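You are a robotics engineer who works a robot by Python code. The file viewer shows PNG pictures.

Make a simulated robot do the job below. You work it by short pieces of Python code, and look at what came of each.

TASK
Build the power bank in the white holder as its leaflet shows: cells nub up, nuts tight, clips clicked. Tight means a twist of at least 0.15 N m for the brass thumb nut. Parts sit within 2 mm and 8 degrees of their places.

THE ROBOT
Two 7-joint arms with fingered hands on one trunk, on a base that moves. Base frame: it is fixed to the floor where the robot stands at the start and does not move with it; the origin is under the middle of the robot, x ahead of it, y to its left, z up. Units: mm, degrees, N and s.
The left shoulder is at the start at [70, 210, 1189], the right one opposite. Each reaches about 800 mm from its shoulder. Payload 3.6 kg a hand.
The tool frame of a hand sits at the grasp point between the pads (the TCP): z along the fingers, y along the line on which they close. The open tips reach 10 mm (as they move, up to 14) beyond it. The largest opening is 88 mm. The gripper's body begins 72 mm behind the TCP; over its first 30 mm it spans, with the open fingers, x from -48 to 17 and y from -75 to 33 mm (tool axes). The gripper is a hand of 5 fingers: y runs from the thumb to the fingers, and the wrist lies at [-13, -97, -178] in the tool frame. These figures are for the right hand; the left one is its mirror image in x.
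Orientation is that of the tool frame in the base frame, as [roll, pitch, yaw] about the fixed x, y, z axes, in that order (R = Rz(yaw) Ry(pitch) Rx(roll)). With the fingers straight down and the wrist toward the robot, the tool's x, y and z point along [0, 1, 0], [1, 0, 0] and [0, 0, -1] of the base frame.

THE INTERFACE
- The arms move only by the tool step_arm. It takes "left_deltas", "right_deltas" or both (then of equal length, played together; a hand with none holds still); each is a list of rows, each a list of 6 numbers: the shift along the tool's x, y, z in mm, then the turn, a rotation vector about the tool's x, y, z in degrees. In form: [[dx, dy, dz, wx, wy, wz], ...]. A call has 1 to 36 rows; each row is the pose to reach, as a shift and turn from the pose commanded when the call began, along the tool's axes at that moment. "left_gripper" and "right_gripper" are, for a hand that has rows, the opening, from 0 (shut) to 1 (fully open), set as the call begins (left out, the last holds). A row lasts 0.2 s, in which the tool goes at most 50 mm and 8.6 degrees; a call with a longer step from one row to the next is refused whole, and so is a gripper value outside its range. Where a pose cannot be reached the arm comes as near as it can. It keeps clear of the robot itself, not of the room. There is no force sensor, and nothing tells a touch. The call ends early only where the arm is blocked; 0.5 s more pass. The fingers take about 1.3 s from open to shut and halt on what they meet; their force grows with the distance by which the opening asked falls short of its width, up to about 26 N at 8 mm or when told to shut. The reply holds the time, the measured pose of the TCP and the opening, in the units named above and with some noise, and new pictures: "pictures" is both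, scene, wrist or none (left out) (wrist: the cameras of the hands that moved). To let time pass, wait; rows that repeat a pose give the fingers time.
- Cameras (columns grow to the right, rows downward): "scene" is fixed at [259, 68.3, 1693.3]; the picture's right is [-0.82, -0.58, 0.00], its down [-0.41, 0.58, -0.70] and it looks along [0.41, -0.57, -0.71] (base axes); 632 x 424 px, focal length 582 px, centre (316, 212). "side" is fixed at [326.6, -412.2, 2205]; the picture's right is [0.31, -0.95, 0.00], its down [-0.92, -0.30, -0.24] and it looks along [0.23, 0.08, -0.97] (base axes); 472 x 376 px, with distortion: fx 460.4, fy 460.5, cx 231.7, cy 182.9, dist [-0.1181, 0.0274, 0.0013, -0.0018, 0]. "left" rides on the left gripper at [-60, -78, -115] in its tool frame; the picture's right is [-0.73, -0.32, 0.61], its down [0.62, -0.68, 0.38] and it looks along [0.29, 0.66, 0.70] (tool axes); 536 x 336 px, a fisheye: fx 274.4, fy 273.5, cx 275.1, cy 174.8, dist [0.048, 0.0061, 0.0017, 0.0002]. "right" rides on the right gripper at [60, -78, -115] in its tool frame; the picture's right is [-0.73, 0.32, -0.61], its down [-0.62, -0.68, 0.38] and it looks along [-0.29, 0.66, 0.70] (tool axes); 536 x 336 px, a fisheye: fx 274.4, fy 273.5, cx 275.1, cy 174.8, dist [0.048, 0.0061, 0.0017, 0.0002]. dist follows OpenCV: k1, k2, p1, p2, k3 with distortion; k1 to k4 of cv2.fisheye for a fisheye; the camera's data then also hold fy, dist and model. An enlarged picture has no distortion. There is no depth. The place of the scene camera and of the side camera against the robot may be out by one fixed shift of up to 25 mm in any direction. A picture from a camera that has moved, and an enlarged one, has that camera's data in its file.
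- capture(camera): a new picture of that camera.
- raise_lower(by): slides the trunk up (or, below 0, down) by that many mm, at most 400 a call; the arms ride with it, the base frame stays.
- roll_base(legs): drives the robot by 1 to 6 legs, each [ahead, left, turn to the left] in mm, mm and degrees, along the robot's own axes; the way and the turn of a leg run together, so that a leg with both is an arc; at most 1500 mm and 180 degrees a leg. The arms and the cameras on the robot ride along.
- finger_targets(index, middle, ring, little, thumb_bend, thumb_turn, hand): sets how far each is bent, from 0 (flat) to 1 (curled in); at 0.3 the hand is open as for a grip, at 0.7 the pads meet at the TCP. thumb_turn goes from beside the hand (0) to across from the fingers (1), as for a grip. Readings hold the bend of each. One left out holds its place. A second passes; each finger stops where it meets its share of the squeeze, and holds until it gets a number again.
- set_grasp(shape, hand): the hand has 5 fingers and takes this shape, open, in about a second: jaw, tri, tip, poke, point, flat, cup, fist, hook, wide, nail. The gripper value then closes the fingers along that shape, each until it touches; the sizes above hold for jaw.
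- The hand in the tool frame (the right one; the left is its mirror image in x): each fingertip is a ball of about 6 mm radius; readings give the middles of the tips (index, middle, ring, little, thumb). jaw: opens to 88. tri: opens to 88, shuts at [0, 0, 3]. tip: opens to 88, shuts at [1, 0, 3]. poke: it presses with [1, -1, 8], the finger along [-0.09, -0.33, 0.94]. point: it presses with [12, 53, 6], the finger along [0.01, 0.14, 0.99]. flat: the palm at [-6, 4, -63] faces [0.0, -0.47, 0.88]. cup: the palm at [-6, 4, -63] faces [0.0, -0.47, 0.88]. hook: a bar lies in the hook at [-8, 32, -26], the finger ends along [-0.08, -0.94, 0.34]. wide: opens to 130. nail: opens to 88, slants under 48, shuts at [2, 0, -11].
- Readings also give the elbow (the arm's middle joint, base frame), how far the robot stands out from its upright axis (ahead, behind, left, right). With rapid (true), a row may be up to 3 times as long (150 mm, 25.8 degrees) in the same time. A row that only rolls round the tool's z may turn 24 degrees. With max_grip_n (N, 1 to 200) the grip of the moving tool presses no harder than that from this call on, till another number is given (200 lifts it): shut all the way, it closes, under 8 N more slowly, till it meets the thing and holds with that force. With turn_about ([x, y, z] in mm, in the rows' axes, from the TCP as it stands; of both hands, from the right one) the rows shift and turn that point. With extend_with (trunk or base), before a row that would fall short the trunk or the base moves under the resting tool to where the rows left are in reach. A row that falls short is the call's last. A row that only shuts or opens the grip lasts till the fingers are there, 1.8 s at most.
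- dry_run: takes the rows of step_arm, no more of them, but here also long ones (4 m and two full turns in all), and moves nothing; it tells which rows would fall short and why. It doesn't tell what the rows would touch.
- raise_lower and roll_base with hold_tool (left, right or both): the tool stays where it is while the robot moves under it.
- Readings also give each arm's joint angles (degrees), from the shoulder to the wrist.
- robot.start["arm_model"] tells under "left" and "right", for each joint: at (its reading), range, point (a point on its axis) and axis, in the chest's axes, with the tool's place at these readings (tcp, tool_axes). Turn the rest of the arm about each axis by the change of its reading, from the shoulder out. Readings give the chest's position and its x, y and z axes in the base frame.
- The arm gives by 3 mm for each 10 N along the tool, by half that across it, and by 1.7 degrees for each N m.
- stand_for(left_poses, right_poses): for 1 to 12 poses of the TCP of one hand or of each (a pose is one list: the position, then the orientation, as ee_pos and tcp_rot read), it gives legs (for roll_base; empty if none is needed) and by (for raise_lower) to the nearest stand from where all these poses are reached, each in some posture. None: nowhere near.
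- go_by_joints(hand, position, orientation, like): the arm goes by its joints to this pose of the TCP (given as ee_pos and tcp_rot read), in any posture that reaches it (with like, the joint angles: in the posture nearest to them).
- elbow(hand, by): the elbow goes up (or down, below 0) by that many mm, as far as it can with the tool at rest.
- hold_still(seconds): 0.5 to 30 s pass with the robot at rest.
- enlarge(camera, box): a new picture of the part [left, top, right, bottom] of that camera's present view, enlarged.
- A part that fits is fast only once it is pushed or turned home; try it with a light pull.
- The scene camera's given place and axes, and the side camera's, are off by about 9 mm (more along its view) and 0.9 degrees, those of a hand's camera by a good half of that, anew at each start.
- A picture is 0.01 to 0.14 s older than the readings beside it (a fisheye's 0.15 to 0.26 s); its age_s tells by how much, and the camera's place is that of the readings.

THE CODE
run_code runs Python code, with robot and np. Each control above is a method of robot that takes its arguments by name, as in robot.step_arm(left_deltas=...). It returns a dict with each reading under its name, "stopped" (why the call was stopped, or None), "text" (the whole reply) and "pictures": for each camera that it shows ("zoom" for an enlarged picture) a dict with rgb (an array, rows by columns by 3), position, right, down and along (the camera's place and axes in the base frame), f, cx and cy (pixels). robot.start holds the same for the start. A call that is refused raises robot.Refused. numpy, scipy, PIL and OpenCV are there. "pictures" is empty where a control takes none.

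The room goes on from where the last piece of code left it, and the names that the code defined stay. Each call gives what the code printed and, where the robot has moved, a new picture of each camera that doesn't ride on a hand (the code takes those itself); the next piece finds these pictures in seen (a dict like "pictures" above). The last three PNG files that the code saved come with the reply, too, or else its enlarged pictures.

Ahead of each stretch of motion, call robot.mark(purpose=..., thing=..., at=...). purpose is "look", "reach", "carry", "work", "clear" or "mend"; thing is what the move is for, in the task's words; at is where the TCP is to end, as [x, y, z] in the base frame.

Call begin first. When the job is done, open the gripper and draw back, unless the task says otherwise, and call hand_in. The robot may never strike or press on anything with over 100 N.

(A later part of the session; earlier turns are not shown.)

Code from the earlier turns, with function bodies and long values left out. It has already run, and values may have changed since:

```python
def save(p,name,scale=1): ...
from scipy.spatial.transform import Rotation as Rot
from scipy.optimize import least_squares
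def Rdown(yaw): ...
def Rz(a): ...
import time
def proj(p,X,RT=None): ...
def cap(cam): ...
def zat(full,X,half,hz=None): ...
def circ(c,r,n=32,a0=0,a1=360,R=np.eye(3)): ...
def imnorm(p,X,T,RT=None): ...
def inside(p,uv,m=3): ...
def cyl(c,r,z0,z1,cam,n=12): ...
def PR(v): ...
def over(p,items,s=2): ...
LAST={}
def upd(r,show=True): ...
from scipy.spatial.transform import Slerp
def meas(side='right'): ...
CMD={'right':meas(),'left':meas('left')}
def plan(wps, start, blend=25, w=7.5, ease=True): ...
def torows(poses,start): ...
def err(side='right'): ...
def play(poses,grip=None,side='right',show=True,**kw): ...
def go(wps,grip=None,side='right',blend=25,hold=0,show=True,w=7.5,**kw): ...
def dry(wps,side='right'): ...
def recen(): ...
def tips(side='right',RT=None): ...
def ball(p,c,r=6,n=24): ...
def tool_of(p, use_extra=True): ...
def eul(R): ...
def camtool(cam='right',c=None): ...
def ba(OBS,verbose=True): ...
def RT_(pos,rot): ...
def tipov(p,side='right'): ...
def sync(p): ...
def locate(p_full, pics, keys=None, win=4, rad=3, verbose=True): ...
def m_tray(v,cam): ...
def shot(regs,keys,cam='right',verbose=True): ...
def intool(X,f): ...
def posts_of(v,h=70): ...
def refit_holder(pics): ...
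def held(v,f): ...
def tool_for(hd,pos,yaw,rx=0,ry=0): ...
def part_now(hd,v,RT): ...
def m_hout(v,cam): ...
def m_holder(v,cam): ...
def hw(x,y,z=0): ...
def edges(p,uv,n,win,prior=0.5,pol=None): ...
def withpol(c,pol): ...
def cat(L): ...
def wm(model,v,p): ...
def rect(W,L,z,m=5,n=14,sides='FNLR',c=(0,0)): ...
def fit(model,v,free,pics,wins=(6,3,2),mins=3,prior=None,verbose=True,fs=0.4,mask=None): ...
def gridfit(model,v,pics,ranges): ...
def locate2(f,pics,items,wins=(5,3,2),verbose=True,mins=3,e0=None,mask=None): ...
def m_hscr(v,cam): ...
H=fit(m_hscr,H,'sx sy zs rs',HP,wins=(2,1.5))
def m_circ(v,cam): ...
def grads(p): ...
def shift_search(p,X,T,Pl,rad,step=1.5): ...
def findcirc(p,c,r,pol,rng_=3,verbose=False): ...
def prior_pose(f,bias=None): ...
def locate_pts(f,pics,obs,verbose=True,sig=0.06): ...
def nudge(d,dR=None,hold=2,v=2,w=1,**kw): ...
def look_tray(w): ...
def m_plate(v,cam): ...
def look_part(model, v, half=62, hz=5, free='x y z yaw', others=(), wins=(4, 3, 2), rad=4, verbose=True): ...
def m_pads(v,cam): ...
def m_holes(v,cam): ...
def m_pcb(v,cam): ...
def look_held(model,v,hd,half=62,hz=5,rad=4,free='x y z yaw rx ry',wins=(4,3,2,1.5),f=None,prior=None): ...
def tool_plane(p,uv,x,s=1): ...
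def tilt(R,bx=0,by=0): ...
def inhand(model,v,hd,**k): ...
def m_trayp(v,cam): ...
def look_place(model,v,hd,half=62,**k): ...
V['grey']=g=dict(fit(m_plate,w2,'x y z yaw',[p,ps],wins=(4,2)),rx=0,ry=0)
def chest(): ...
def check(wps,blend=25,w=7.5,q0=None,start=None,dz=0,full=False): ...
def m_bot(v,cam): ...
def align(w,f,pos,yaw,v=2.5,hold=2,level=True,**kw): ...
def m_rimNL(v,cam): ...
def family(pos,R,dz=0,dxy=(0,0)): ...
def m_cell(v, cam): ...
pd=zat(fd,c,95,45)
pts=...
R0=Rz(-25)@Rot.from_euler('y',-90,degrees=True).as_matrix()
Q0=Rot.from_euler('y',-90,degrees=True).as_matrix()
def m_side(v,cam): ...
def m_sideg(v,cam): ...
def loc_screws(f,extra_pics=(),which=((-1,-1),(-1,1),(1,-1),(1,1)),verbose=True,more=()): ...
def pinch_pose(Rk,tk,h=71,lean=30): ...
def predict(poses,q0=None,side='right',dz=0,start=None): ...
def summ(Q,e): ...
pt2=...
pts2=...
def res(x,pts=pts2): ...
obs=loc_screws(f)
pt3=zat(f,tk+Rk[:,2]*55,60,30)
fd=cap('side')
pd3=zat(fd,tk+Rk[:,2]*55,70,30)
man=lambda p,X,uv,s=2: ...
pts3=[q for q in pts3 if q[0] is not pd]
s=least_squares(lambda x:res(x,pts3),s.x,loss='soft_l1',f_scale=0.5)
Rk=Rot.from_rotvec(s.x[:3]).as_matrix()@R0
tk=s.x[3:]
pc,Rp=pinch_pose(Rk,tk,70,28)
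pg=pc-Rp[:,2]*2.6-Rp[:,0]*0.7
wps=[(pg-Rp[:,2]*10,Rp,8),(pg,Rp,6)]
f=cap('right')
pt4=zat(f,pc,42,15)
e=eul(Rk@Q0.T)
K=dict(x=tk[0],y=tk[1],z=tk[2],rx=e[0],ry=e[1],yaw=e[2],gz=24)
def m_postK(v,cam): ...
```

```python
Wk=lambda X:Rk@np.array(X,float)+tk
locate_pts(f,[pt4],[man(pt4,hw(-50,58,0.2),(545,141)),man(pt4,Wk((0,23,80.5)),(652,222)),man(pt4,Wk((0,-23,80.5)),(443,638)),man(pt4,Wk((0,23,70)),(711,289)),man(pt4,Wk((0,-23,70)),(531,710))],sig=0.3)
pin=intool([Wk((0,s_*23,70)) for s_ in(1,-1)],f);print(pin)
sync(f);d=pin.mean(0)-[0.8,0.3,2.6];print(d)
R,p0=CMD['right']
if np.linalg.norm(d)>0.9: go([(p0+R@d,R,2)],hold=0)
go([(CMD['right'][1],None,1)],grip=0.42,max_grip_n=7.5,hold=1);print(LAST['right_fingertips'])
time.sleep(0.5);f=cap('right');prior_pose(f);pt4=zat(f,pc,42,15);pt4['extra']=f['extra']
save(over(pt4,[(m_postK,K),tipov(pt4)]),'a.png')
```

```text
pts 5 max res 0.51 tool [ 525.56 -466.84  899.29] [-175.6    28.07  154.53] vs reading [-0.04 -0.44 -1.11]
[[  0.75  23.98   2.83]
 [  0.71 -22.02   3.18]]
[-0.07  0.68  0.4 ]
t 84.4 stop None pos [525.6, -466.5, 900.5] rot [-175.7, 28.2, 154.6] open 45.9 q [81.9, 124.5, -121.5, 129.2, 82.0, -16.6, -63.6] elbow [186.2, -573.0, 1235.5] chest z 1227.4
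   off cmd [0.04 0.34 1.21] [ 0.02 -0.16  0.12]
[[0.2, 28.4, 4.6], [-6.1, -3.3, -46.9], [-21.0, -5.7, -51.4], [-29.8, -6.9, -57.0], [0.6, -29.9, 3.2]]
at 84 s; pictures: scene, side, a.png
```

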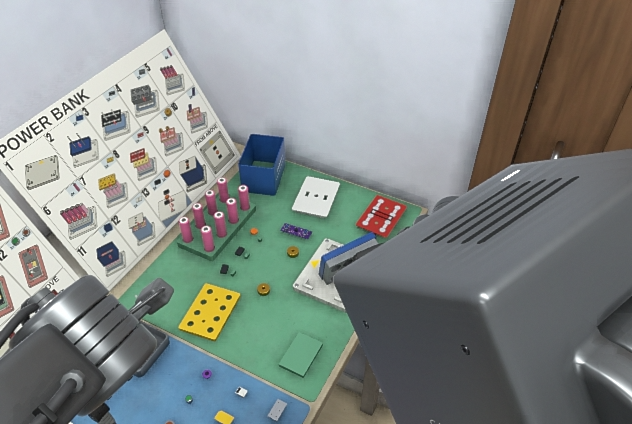

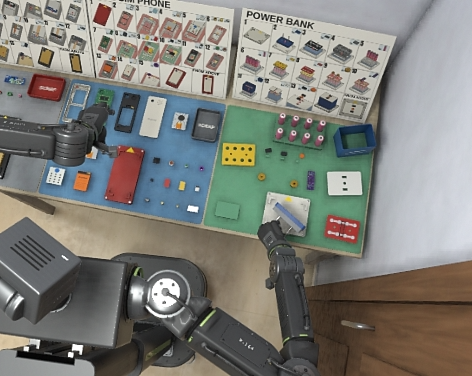

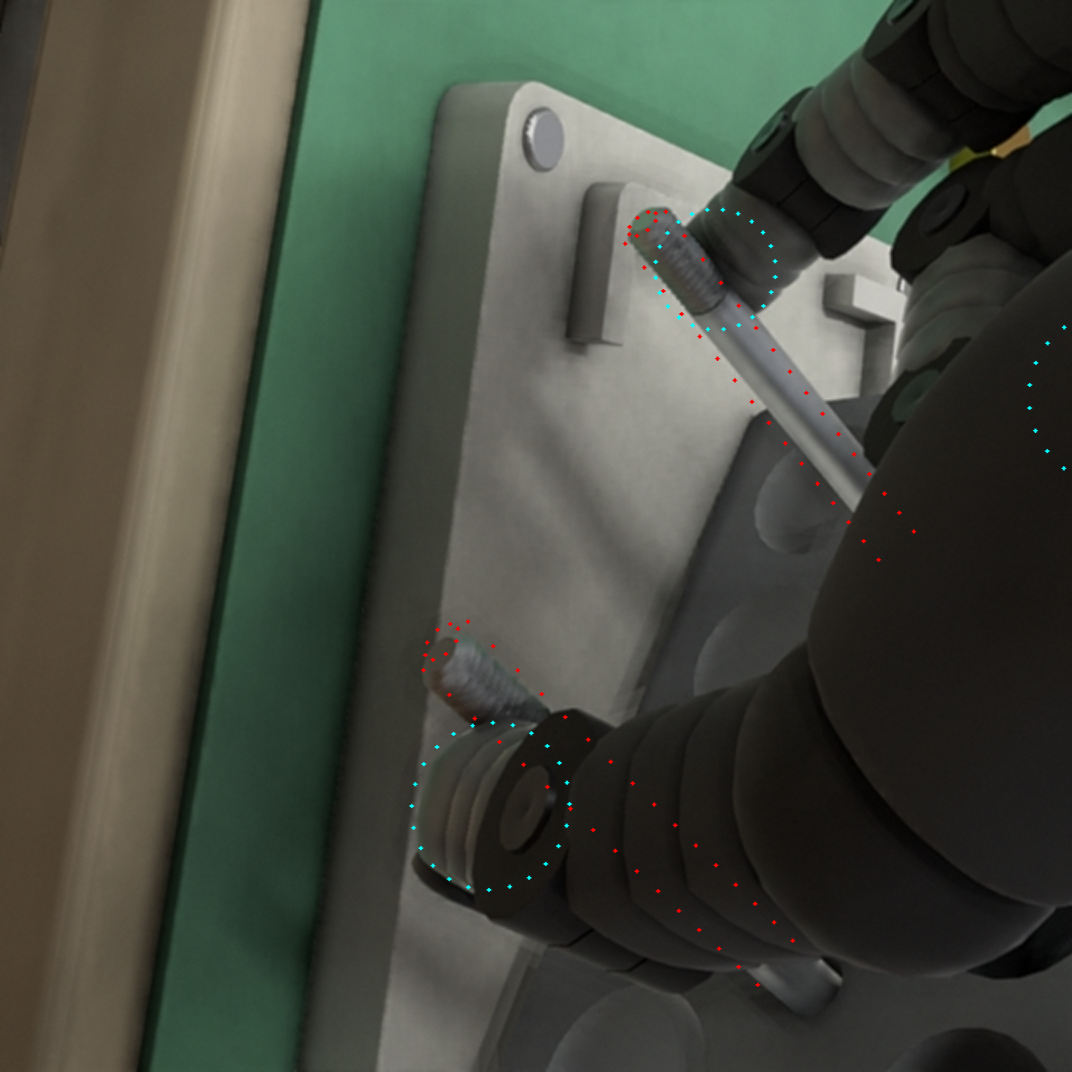

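```python
ax=Rk[:,1];A=Wk((-36,0,11.7));pin0=Wk((0,0,70))
def about(X,P,deg): return P+Rot.from_rotvec(ax*np.radians(deg)).apply(X-P)
B1=about(Wk((-36,0,0)),A,13)
def pin_at(a): return about(pin0,A,a) if a<=13 else about(about(pin0,A,13),B1,a-13)
Rs,ps0=CMD['right'];off=Rs.T@(pin0-ps0);yawK=np.degrees(np.arctan2(ax[1],ax[0]));Rend=Rdown(yawK)
sl=Slerp([0,97],Rot.from_matrix(np.array([Rs,Rend])))
def arc(a):
    R=sl(min(a,97)).as_matrix();return R,pin_at(a)+[0,0,0.02*a]-R@off
print(pin_at(13),pin_at(50),pin_at(97),B1,yawK)
P1_=[arc(a) for a in (3,9,16,23,30,37,44,50,53)];Q,el,e=predict(P1_+[arc(a) for a in range(57,98,5)]);print(summ(Q,e))
play(P1_+P1_[-1:]);print(LAST['right_fingertips'])
time.sleep(0.4);f=cap('right');prior_pose(f);pt4=zat(f,meas()[1]+[15,-8,-25],70,30);pt4['extra']=f['extra']
save(over(pt4,[tipov(pt4)]),'a.png');fs=cap('scene');save(zat(fs,hw(0,0,35),80,45),'b.png',1.5)
```

```text
[ 532.88 -468.78  910.24] [ 565.68 -483.3   945.  ] [ 621.49 -511.94  947.42] [ 594.02 -502.83  874.21] 62.70237186800006
(16, 14, 5, 0.0)
t 86.8 stop None pos [569.1, -484.1, 951.2] rot [-178.3, 13.2, 153.5] open 45.9 q [84.3, 117.4, -105.1, 117.0, 112.6, -42.3, -72.4] elbow [225.2, -582.7, 1229.5] chest z 1227.4
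   off cmd [0.39 1.64 0.33] [-0.1  -0.46  0.3 ]
[[-0.4, 28.0, 4.0], [-7.2, -1.6, -49.6], [-21.1, -4.0, -55.1], [-30.9, -5.0, -58.7], [0.6, -29.9, 3.2]]
at 87 s; pictures: scene, side, a.png, b.png
```

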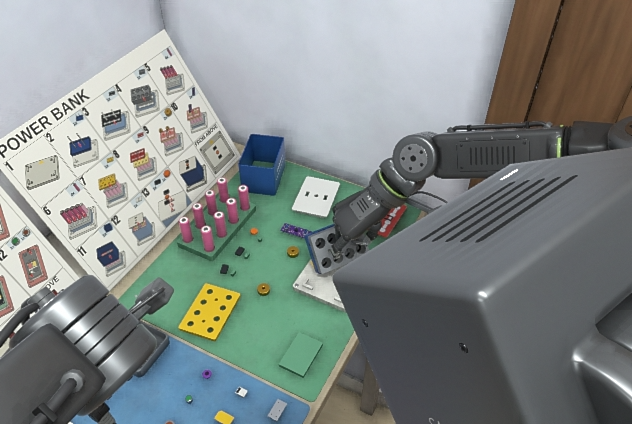

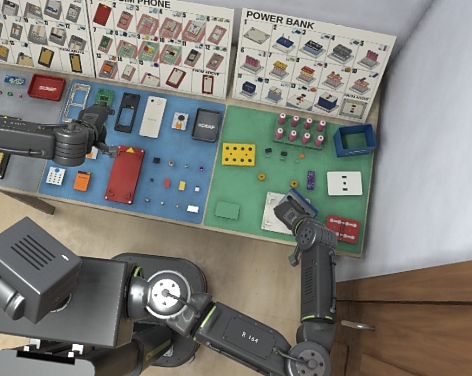

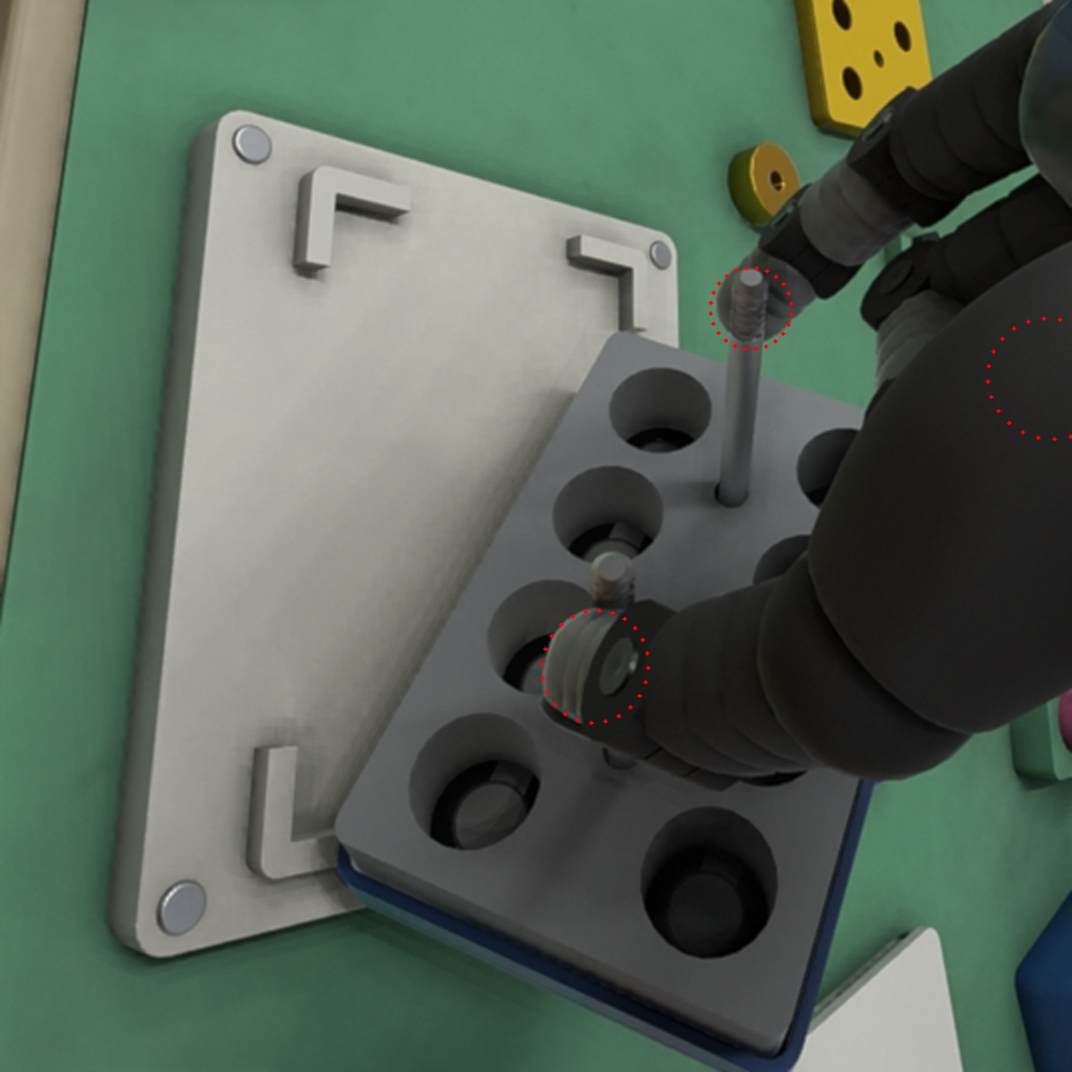

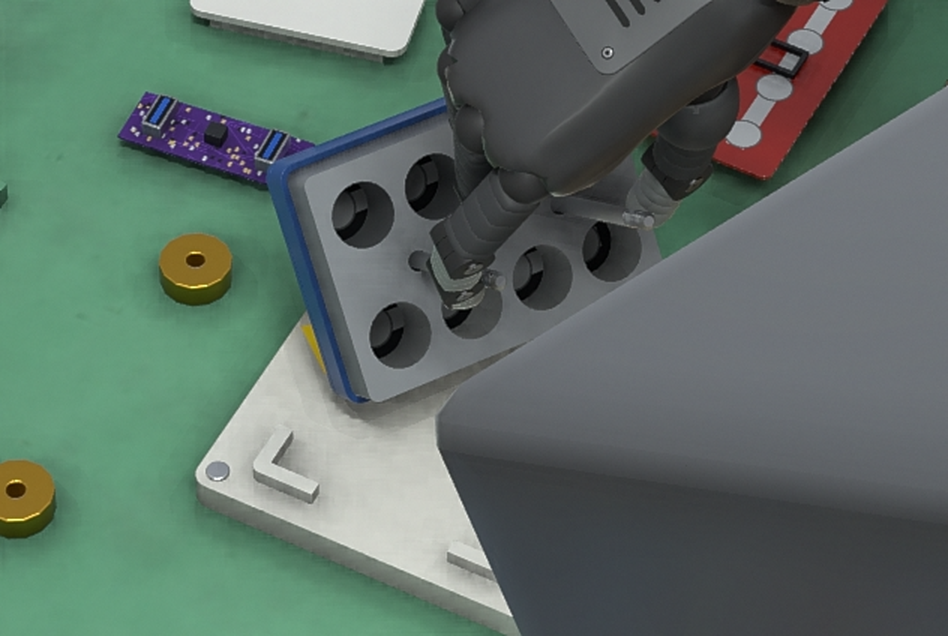

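```python
P2_=[arc(a) for a in (56,62,68,74,80,86,91,95,97)];Rl,tl=P2_[-1]
P2_+=[(Rl,tl+[0,0,z]) for z in(2,5,8,11,13)]
play(P2_+P2_[-1:]);print(LAST['right_fingertips'])
time.sleep(0.4);f=cap('right');obs=loc_screws(f)
Rt,tt=tool_of(f);c=tt+Rt@off
def m_stack(v,cam):
    gz=v['gz'];L=[cyl((0,s_*23),2.45,gz+4,66,cam,8) for s_ in(1,-1)]
    return cat(L)
w=dict(g,x=c[0],y=c[1],z=c[2]-46,yaw=yawK-90,rx=0,ry=0);pt4=zat(f,[w['x'],w['y'],w['z']],70,25);pt4['extra']=f['extra']
w=gridfit(m_plate,w,[pt4],dict(x=np.arange(-6,6.1,1),y=np.arange(-4,4.1,1),z=np.arange(-3,3.1,1.5)))
w=fit(m_plate,w,'x y z yaw rx ry',[pt4],wins=(6,4,2))
save(over(pt4,[tipov(pt4),(m_plate,w)]),'a.png')
```

```text
t 90.9 stop None pos [621.6, -512.2, 966.2] rot [179.5, 0.3, 153.0] open 45.0 q [87.7, 103.3, -102.3, 94.2, 126.6, -60.2, -74.9] elbow [299.3, -588.1, 1220.6] chest z 1223.0
   off cmd [-0.09  0.94  0.84] [ 0.31 -0.5   0.3 ]
[[-0.4, 28.0, 4.0], [-7.2, -1.6, -49.6], [-21.1, -4.0, -55.1], [-30.9, -5.0, -58.7], [0.9, -30.1, 1.9]]
(-1, -1) r 2.89 q 0.77; (-1, 1) r 2.89 q 1.00; (1, -1) r 2.84 q 0.35; (1, 1) r 2.99 q 1.00; pts 3 max res 0.03 tool [ 621.57 -511.67  965.23] [179.64   0.19 153.01] vs reading [-0.03  0.53 -0.97]
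x=628.20(0.15) y=-514.12(0.04) z=917.94(0.30) yaw=-27.65(0.10) rx=1.30(0.25) ry=-3.89(0.39) | n 68 inl 0.56
at 91 s; pictures: scene, side, a.png
```

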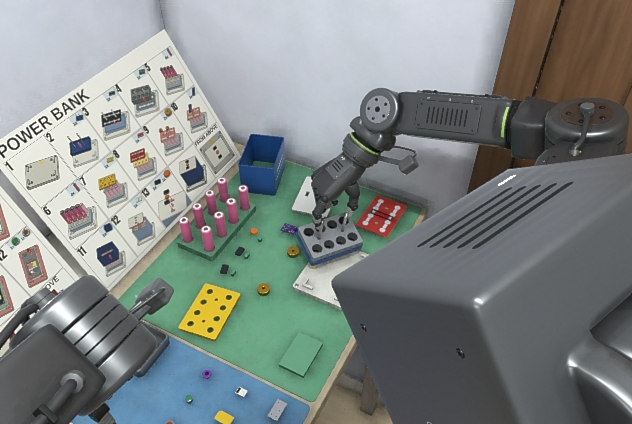

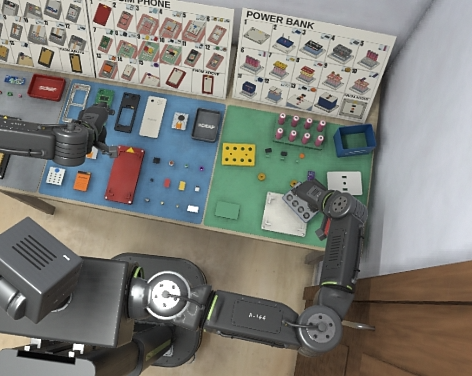

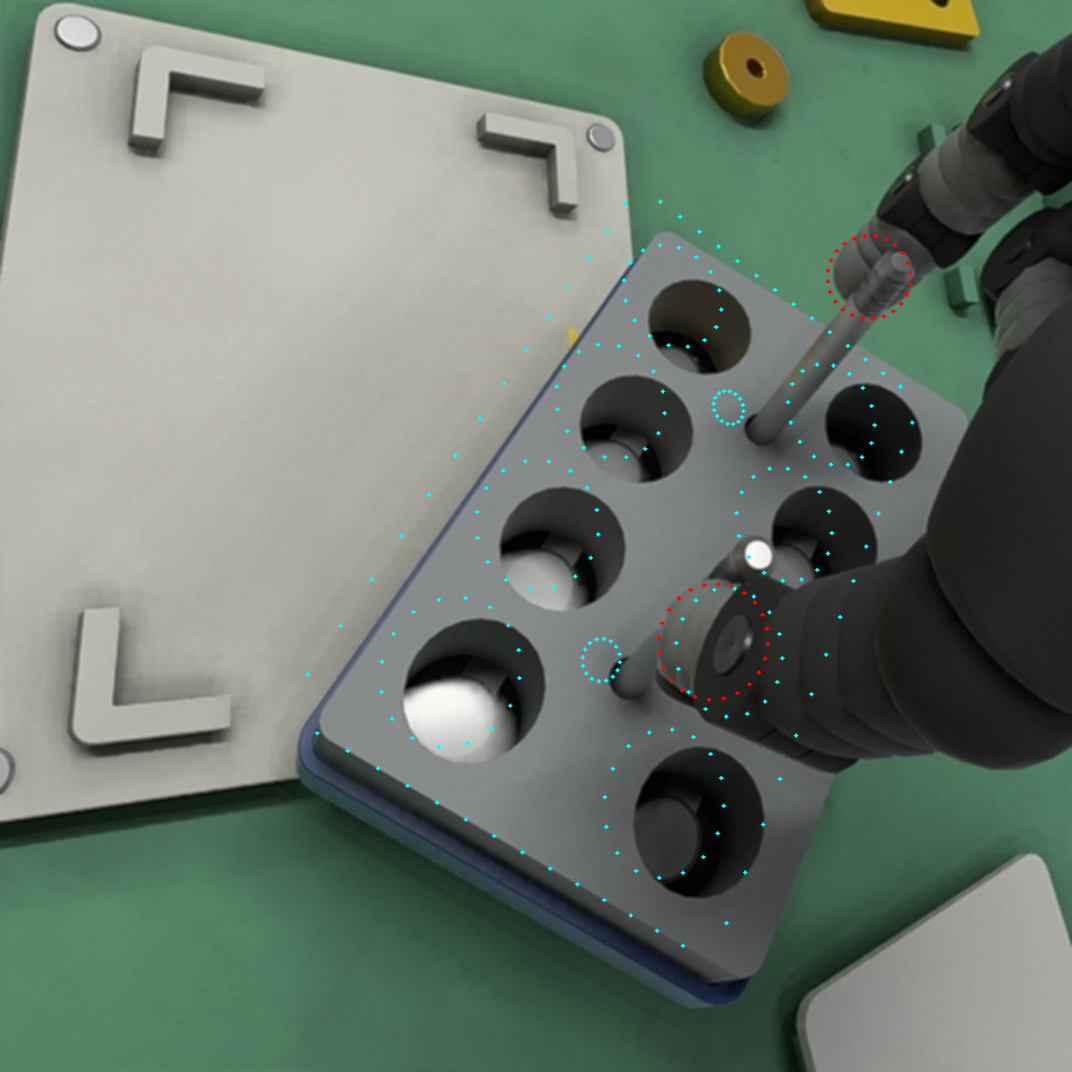

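```python
def hang(c,yaw,phi,L=46.5):
    R=Rz(yaw)@Rot.from_euler('y',phi,degrees=True).as_matrix();t=c-R@np.array([0,0,L]);e=eul(R);return dict(g,x=t[0],y=t[1],z=t[2],rx=e[0],ry=e[1],yaw=e[2])
def score(model,v,p):
    X,T,Pl=wm(model,v,p);uv,n=imnorm(p,X,T);ok=inside(p,uv);q=np.rint(uv[ok]).astype(int);gy,gx=grads(p)
    return np.sqrt(np.linalg.norm(gx[q[:,1],q[:,0]]*n[ok,:1]+gy[q[:,1],q[:,0]]*n[ok,1:],axis=1)).sum()
def fit_hang(p,c,yaw,free='x y z yaw rx ry'):
    cand=[hang(c+Rz(yaw)@np.array([0,dy,0]),yaw,ph,L) for ph in np.arange(-24,24.1,1) for dy in(-1.5,0,1.5) for L in(45,46.5,48)]
    w=max(cand,key=lambda v:score(m_plate,v,p));return fit(m_plate,w,free,[p],wins=(7,4,2))
w=fit_hang(pt4,c,yawK-90);print('pinch',c,'post pt',PR(w)[0]@[0,0,46.5]+PR(w)[1])
fs=cap('scene');ps=zat(fs,c-[0,0,45],75,35);w2=fit_hang(ps,c,yawK-90);print(fs['age_s'],f['age_s'])
save(over(pt4,[tipov(pt4),(m_plate,w)]),'a.png');save(over(ps,[(m_plate,w2)]),'b.png')
```

```text
x=633.45(0.06) y=-516.89(0.03) z=918.43(0.10) yaw=-30.33(0.04) rx=2.01(0.10) ry=-17.03(0.15) | n 182 inl 0.91
pinch [ 621.38 -510.45  962.23] post pt [ 620.88 -511.43  962.86]
x=630.05(0.32) y=-515.09(0.49) z=918.45(0.63) yaw=-30.29(0.06) rx=1.63(0.11) ry=-12.37(0.11) | n 207 inl 0.97
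0.107 0.199
at 91 s; pictures: a.png, b.png
```

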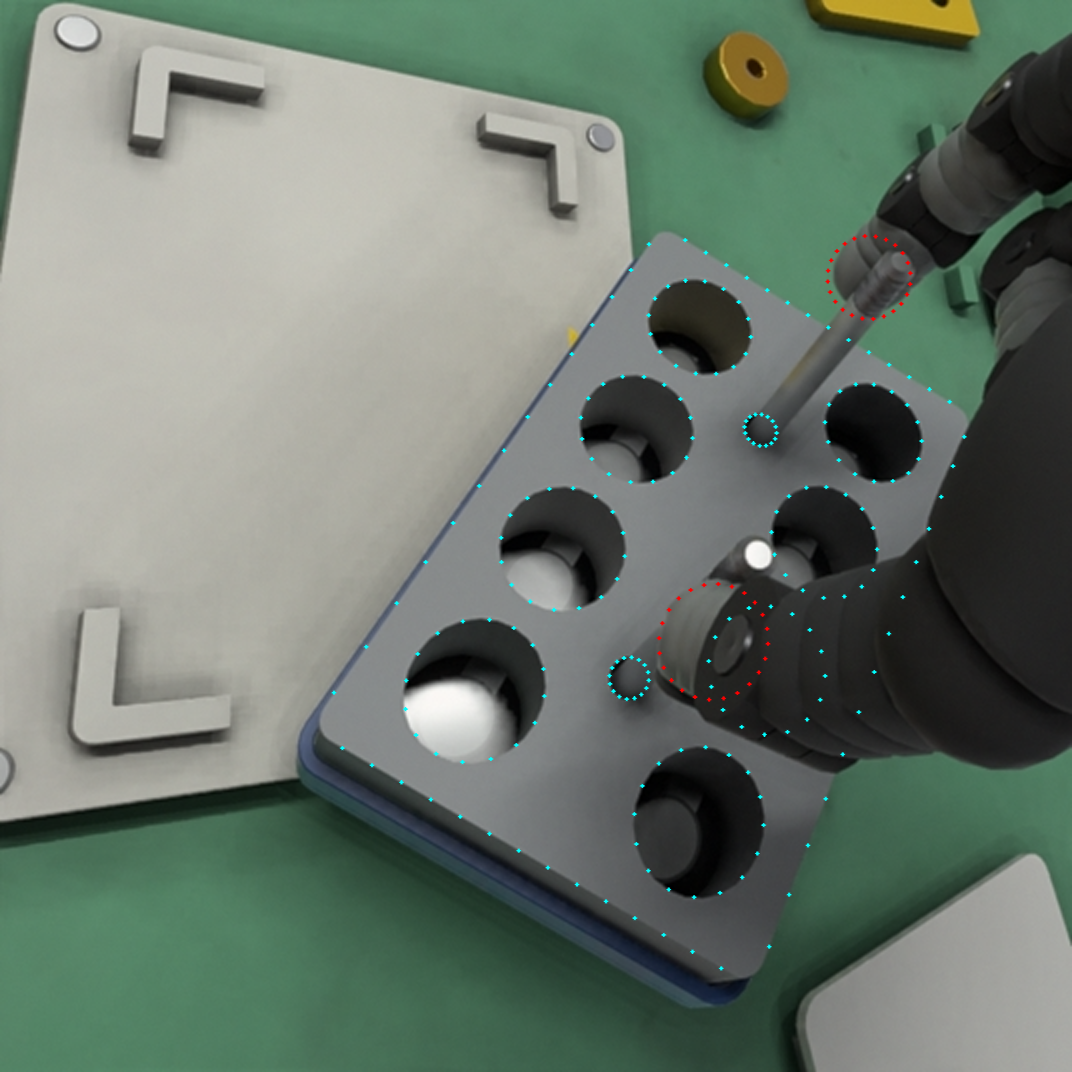

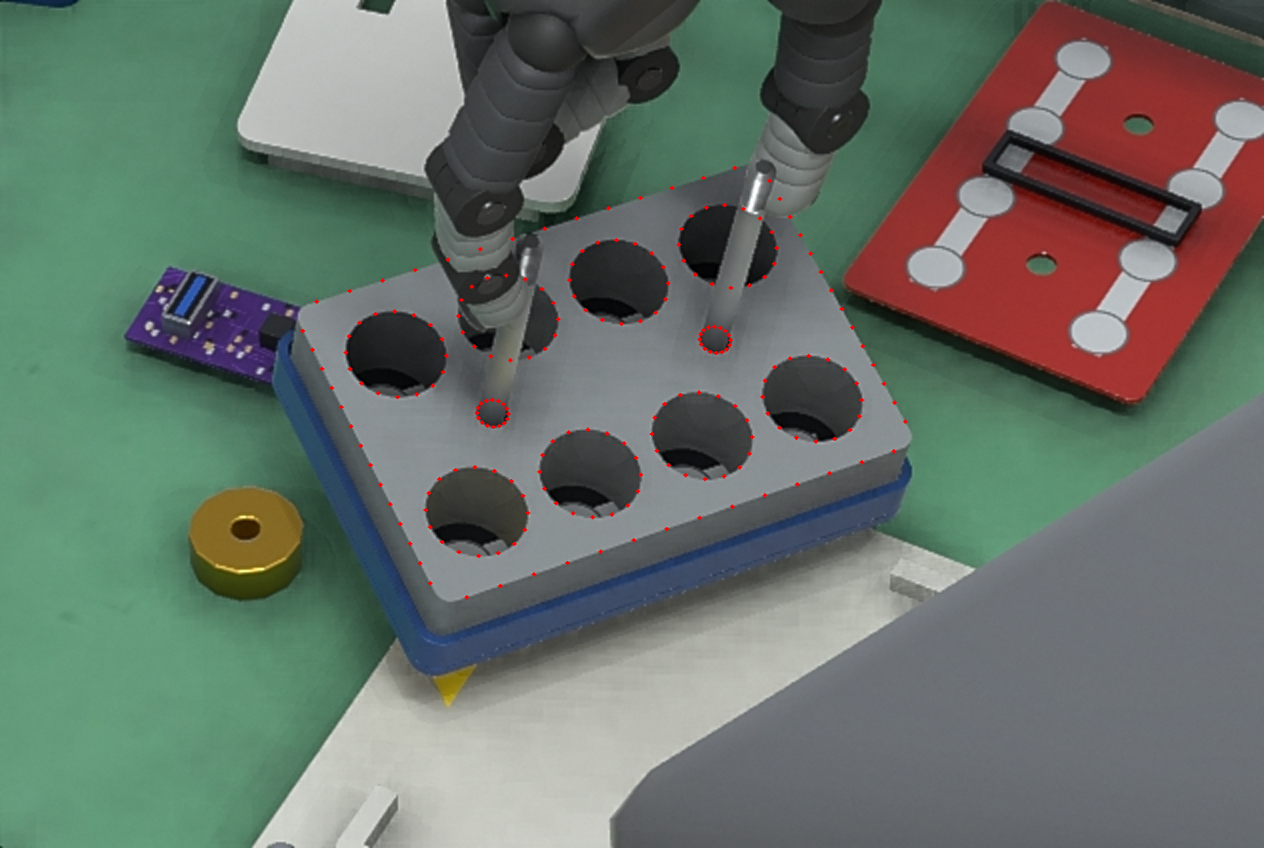

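```python
sync(f);Rt,tt=CMD['right'];Rw,tw=PR(w);off=Rt.T@(Rw@[0,0,46.5]+tw-tt);print(off)
Ry=Rz(-30.3)@Rot.from_euler('x',1.8,degrees=True).as_matrix()   # stack frame without its swing
Rrel=Rt.T@Ry;Rg=Rz(H['yaw'])@Rrel.T;P=np.array([H['x'],H['y'],958.5])-Rg@off;print(eul(Rg))
wps=[(P,Rg,6)];check(wps,w=3.5)
go(wps,w=3.5,hold=3)
def swing():
    time.sleep(0.3);f=cap('right');obs=loc_screws(f);Rt,tt=tool_of(f);c=tt+Rt@off;yw=eul(Rt@Rrel)[2]
    p=zat(f,c-[0,0,48],70,25);p['extra']=f['extra'];w=fit_hang(p,c,yw);print('pinch',PR(w)[0]@[0,0,46.5]+PR(w)[1])
    fs=cap('scene');ps=zat(fs,c-[0,0,45],75,35);w2=fit_hang(ps,c,yw,'x y yaw ry');return f,p,w,ps,w2
f,p,w,ps,w2=swing()
save(over(p,[tipov(p),(m_plate,w),(m_holder,H)]),'a.png');save(over(ps,[(m_plate,w2)]),'b.png')
```

```text
[ 0.73 -0.11  2.36]
[-178.56    0.09 -169.64]
rows 12 min|q6| 60 max step 3 margin 2 err 0.0 end q [  88.   96. -103.   93.  126.  -79. -100.] elbow [ 340. -583. 1217.]
t 93.9 stop None pos [592.9, -482.5, 961.1] rot [-178.6, 0.2, -169.8] open 45.0 q [86.2, 97.1, -100.9, 93.8, 125.7, -78.7, -100.0] elbow [336.4, -582.3, 1218.9] chest z 1223.2
   off cmd [-0.66 -0.48  0.24] [ 0.06 -0.1  -0.16]
(-1, -1) r 2.84 q 0.73; (-1, 1) r 2.88 q 1.00; (1, -1) r 3.00 q 1.00; (1, 1) r 3.28 q 0.21; pts 3 max res 0.07 tool [ 592.65 -483.04  961.17] [-178.68    0.09 -169.76] vs reading [-0.25 -0.54  0.07]
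x=600.87(0.04) y=-482.11(0.05) z=913.11(0.11) yaw=7.06(0.04) rx=0.06(0.10) ry=-11.09(0.14) | n 183 inl 0.95
pinch [ 592.   -483.26  958.75]
x=601.15(0.03) y=-483.67(0.03) yaw=6.95(0.07) ry=-10.09(0.17) | n 187 inl 0.87
at 94 s; pictures: scene, side, a.png, b.png
```

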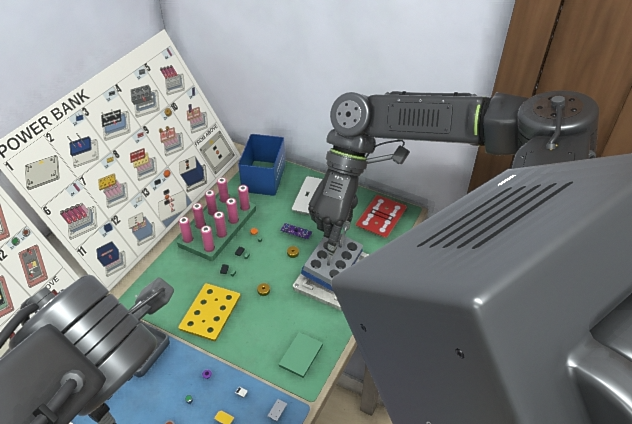

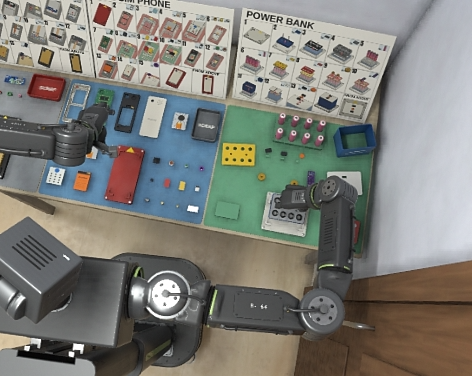

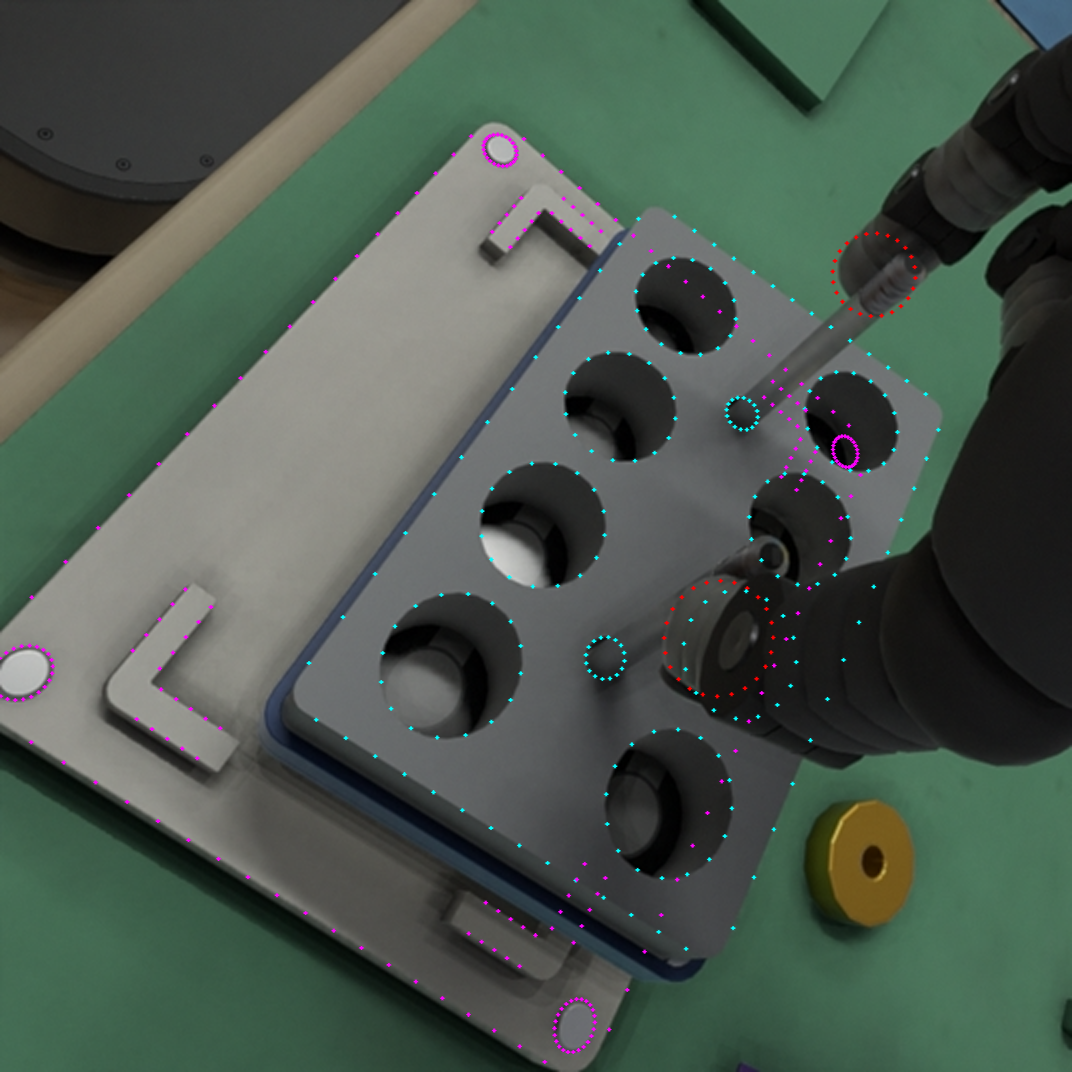

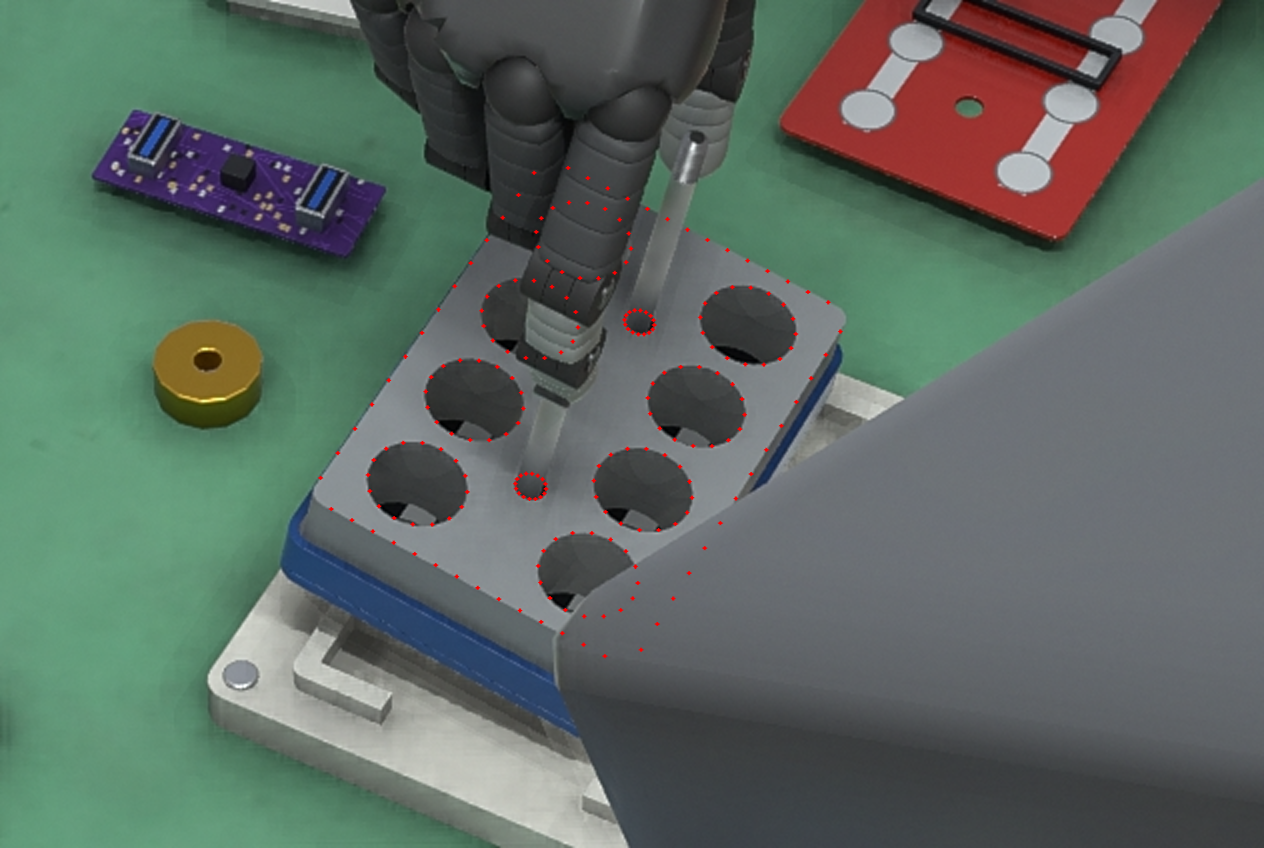

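```python
f,p,w,ps,w2=swing()
```

```text
(-1, -1) r 2.84 q 0.73; (-1, 1) r 2.88 q 1.00; (1, -1) r 3.00 q 1.00; (1, 1) r 3.07 q 0.17; pts 3 max res 0.07 tool [ 592.65 -483.04  961.17] [-178.68    0.08 -169.76] vs reading [-0.25 -0.54  0.07]
x=600.87(0.04) y=-482.11(0.05) z=913.10(0.11) yaw=7.07(0.04) rx=0.07(0.10) ry=-11.08(0.14) | n 184 inl 0.95
pinch [ 592.01 -483.27  958.73]
x=601.15(0.03) y=-483.67(0.03) yaw=6.94(0.07) ry=-10.10(0.17) | n 185 inl 0.87
at 94 s; pictures: 446_zoom.png, 447_zoom.png, 449_zoom.png
```

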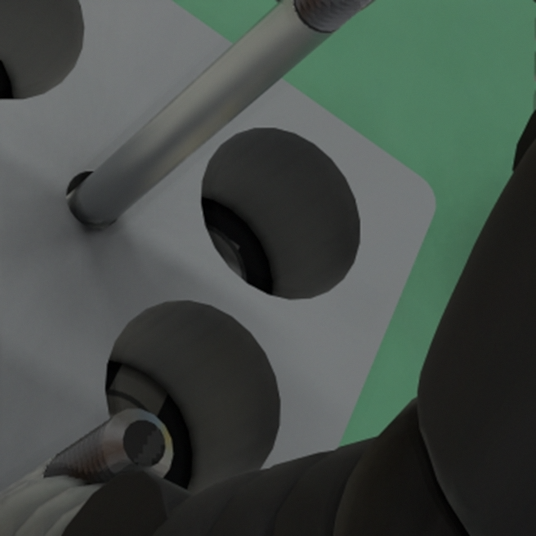

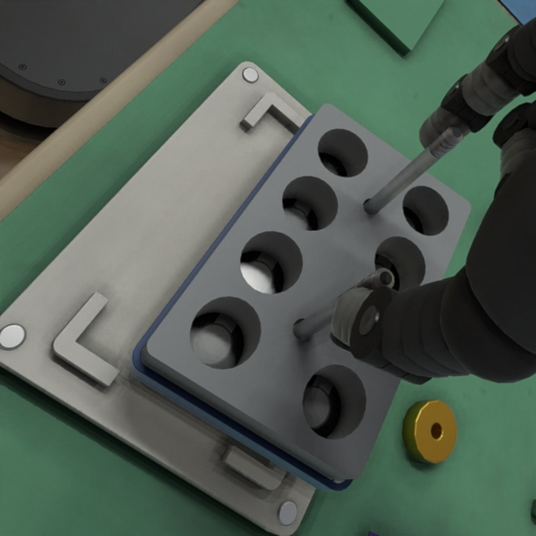

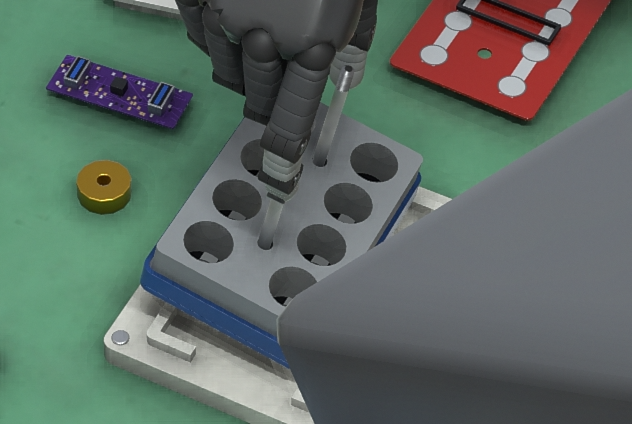

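```python
sync(f)
robot.mark(purpose='mend',thing='blue tray with black plate and grey spacer',at=[593.7,-483.7,950.5])
nudge([1.05,-0.63,-10.6],hold=5,v=1.5)
f,p,w,ps,w2=swing()
save(over(p,[(m_plate,w)]),'a.png');save(over(ps,[(m_plate,w2)],1),'b.png')
print(LAST['right_fingertips'])
```

```text
t 96.8 stop None pos [594.4, -481.9, 951.7] rot [-178.6, 0.2, -169.8] open 45.0 q [85.3, 96.3, -101.8, 92.9, 126.1, -77.3, -101.2] elbow [337.5, -582.2, 1215.6] chest z 1223.2
   off cmd [0.7  1.77 1.13] [-0.06 -0.13 -0.04]
(-1, -1) r 2.84 q 0.69; (-1, 1) r 2.89 q 1.00; (1, -1) r 3.00 q 0.96; (1, 1) r 2.53 q 0.27; pts 3 max res 0.05 tool [ 594.14 -483.12  951.63] [-178.66    0.11 -169.81] vs reading [-0.26 -1.22 -0.07]
x=602.79(0.04) y=-482.11(0.05) z=903.58(0.11) yaw=7.00(0.04) rx=0.16(0.10) ry=-11.58(0.14) | n 181 inl 0.93
pinch [ 593.53 -483.37  949.14]
x=603.36(0.03) y=-483.52(0.03) yaw=6.92(0.06) ry=-10.86(0.16) | n 182 inl 0.87
[[-0.4, 28.0, 4.0], [-7.2, -1.6, -49.6], [-21.1, -4.0, -55.1], [-30.9, -5.0, -58.7], [0.9, -30.1, 1.9]]
at 97 s; pictures: scene, side, a.png, b.png
```

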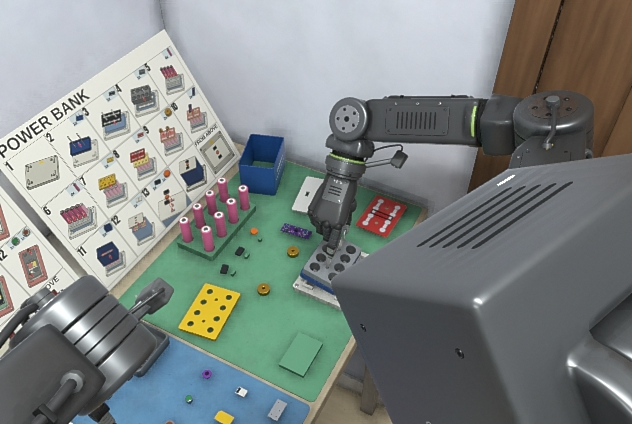

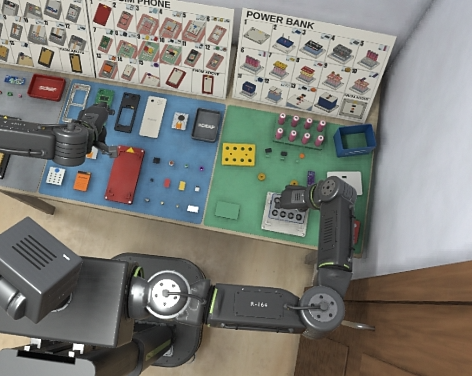

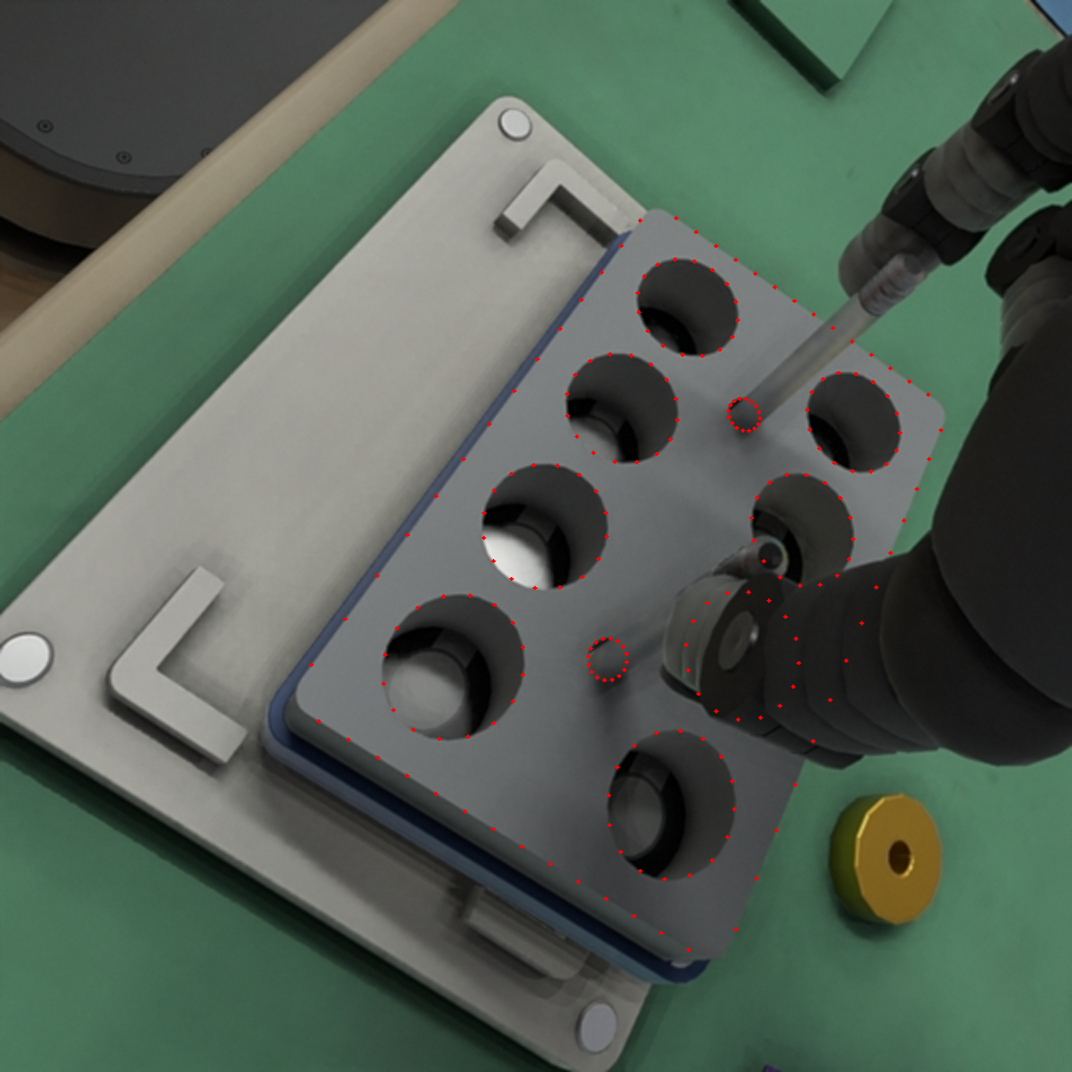

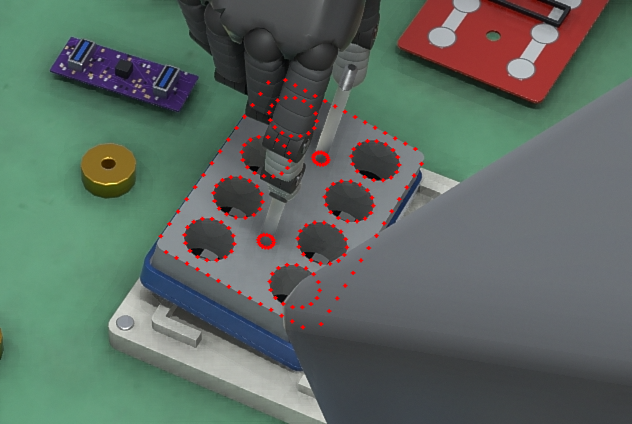

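```python
cP=PR(w)[0]@[0,0,46.5]+PR(w)[1];fs=cap('scene')
for dt in(0.6,0.7,0.5):
    upd(robot.hold_still(seconds=dt),False)
    ps=zat(fs,cP-[0,0,45],75,35);print(LAST['time'],ps.get('age_s'));w2=fit_hang(ps,cP,7.0,'x y yaw ry')
```

```text
97.4 0.118
x=603.47(0.03) y=-483.62(0.03) yaw=6.91(0.07) ry=-10.87(0.16) | n 182 inl 0.87
98.1 0.121
x=603.47(0.03) y=-483.62(0.03) yaw=6.93(0.07) ry=-10.91(0.16) | n 183 inl 0.87
98.6 0.099
x=603.45(0.03) y=-483.63(0.03) yaw=6.91(0.07) ry=-10.81(0.16) | n 180 inl 0.88
at 99 s; pictures: scene, side, 462_zoom.png, 464_zoom.png, 466_zoom.png
```

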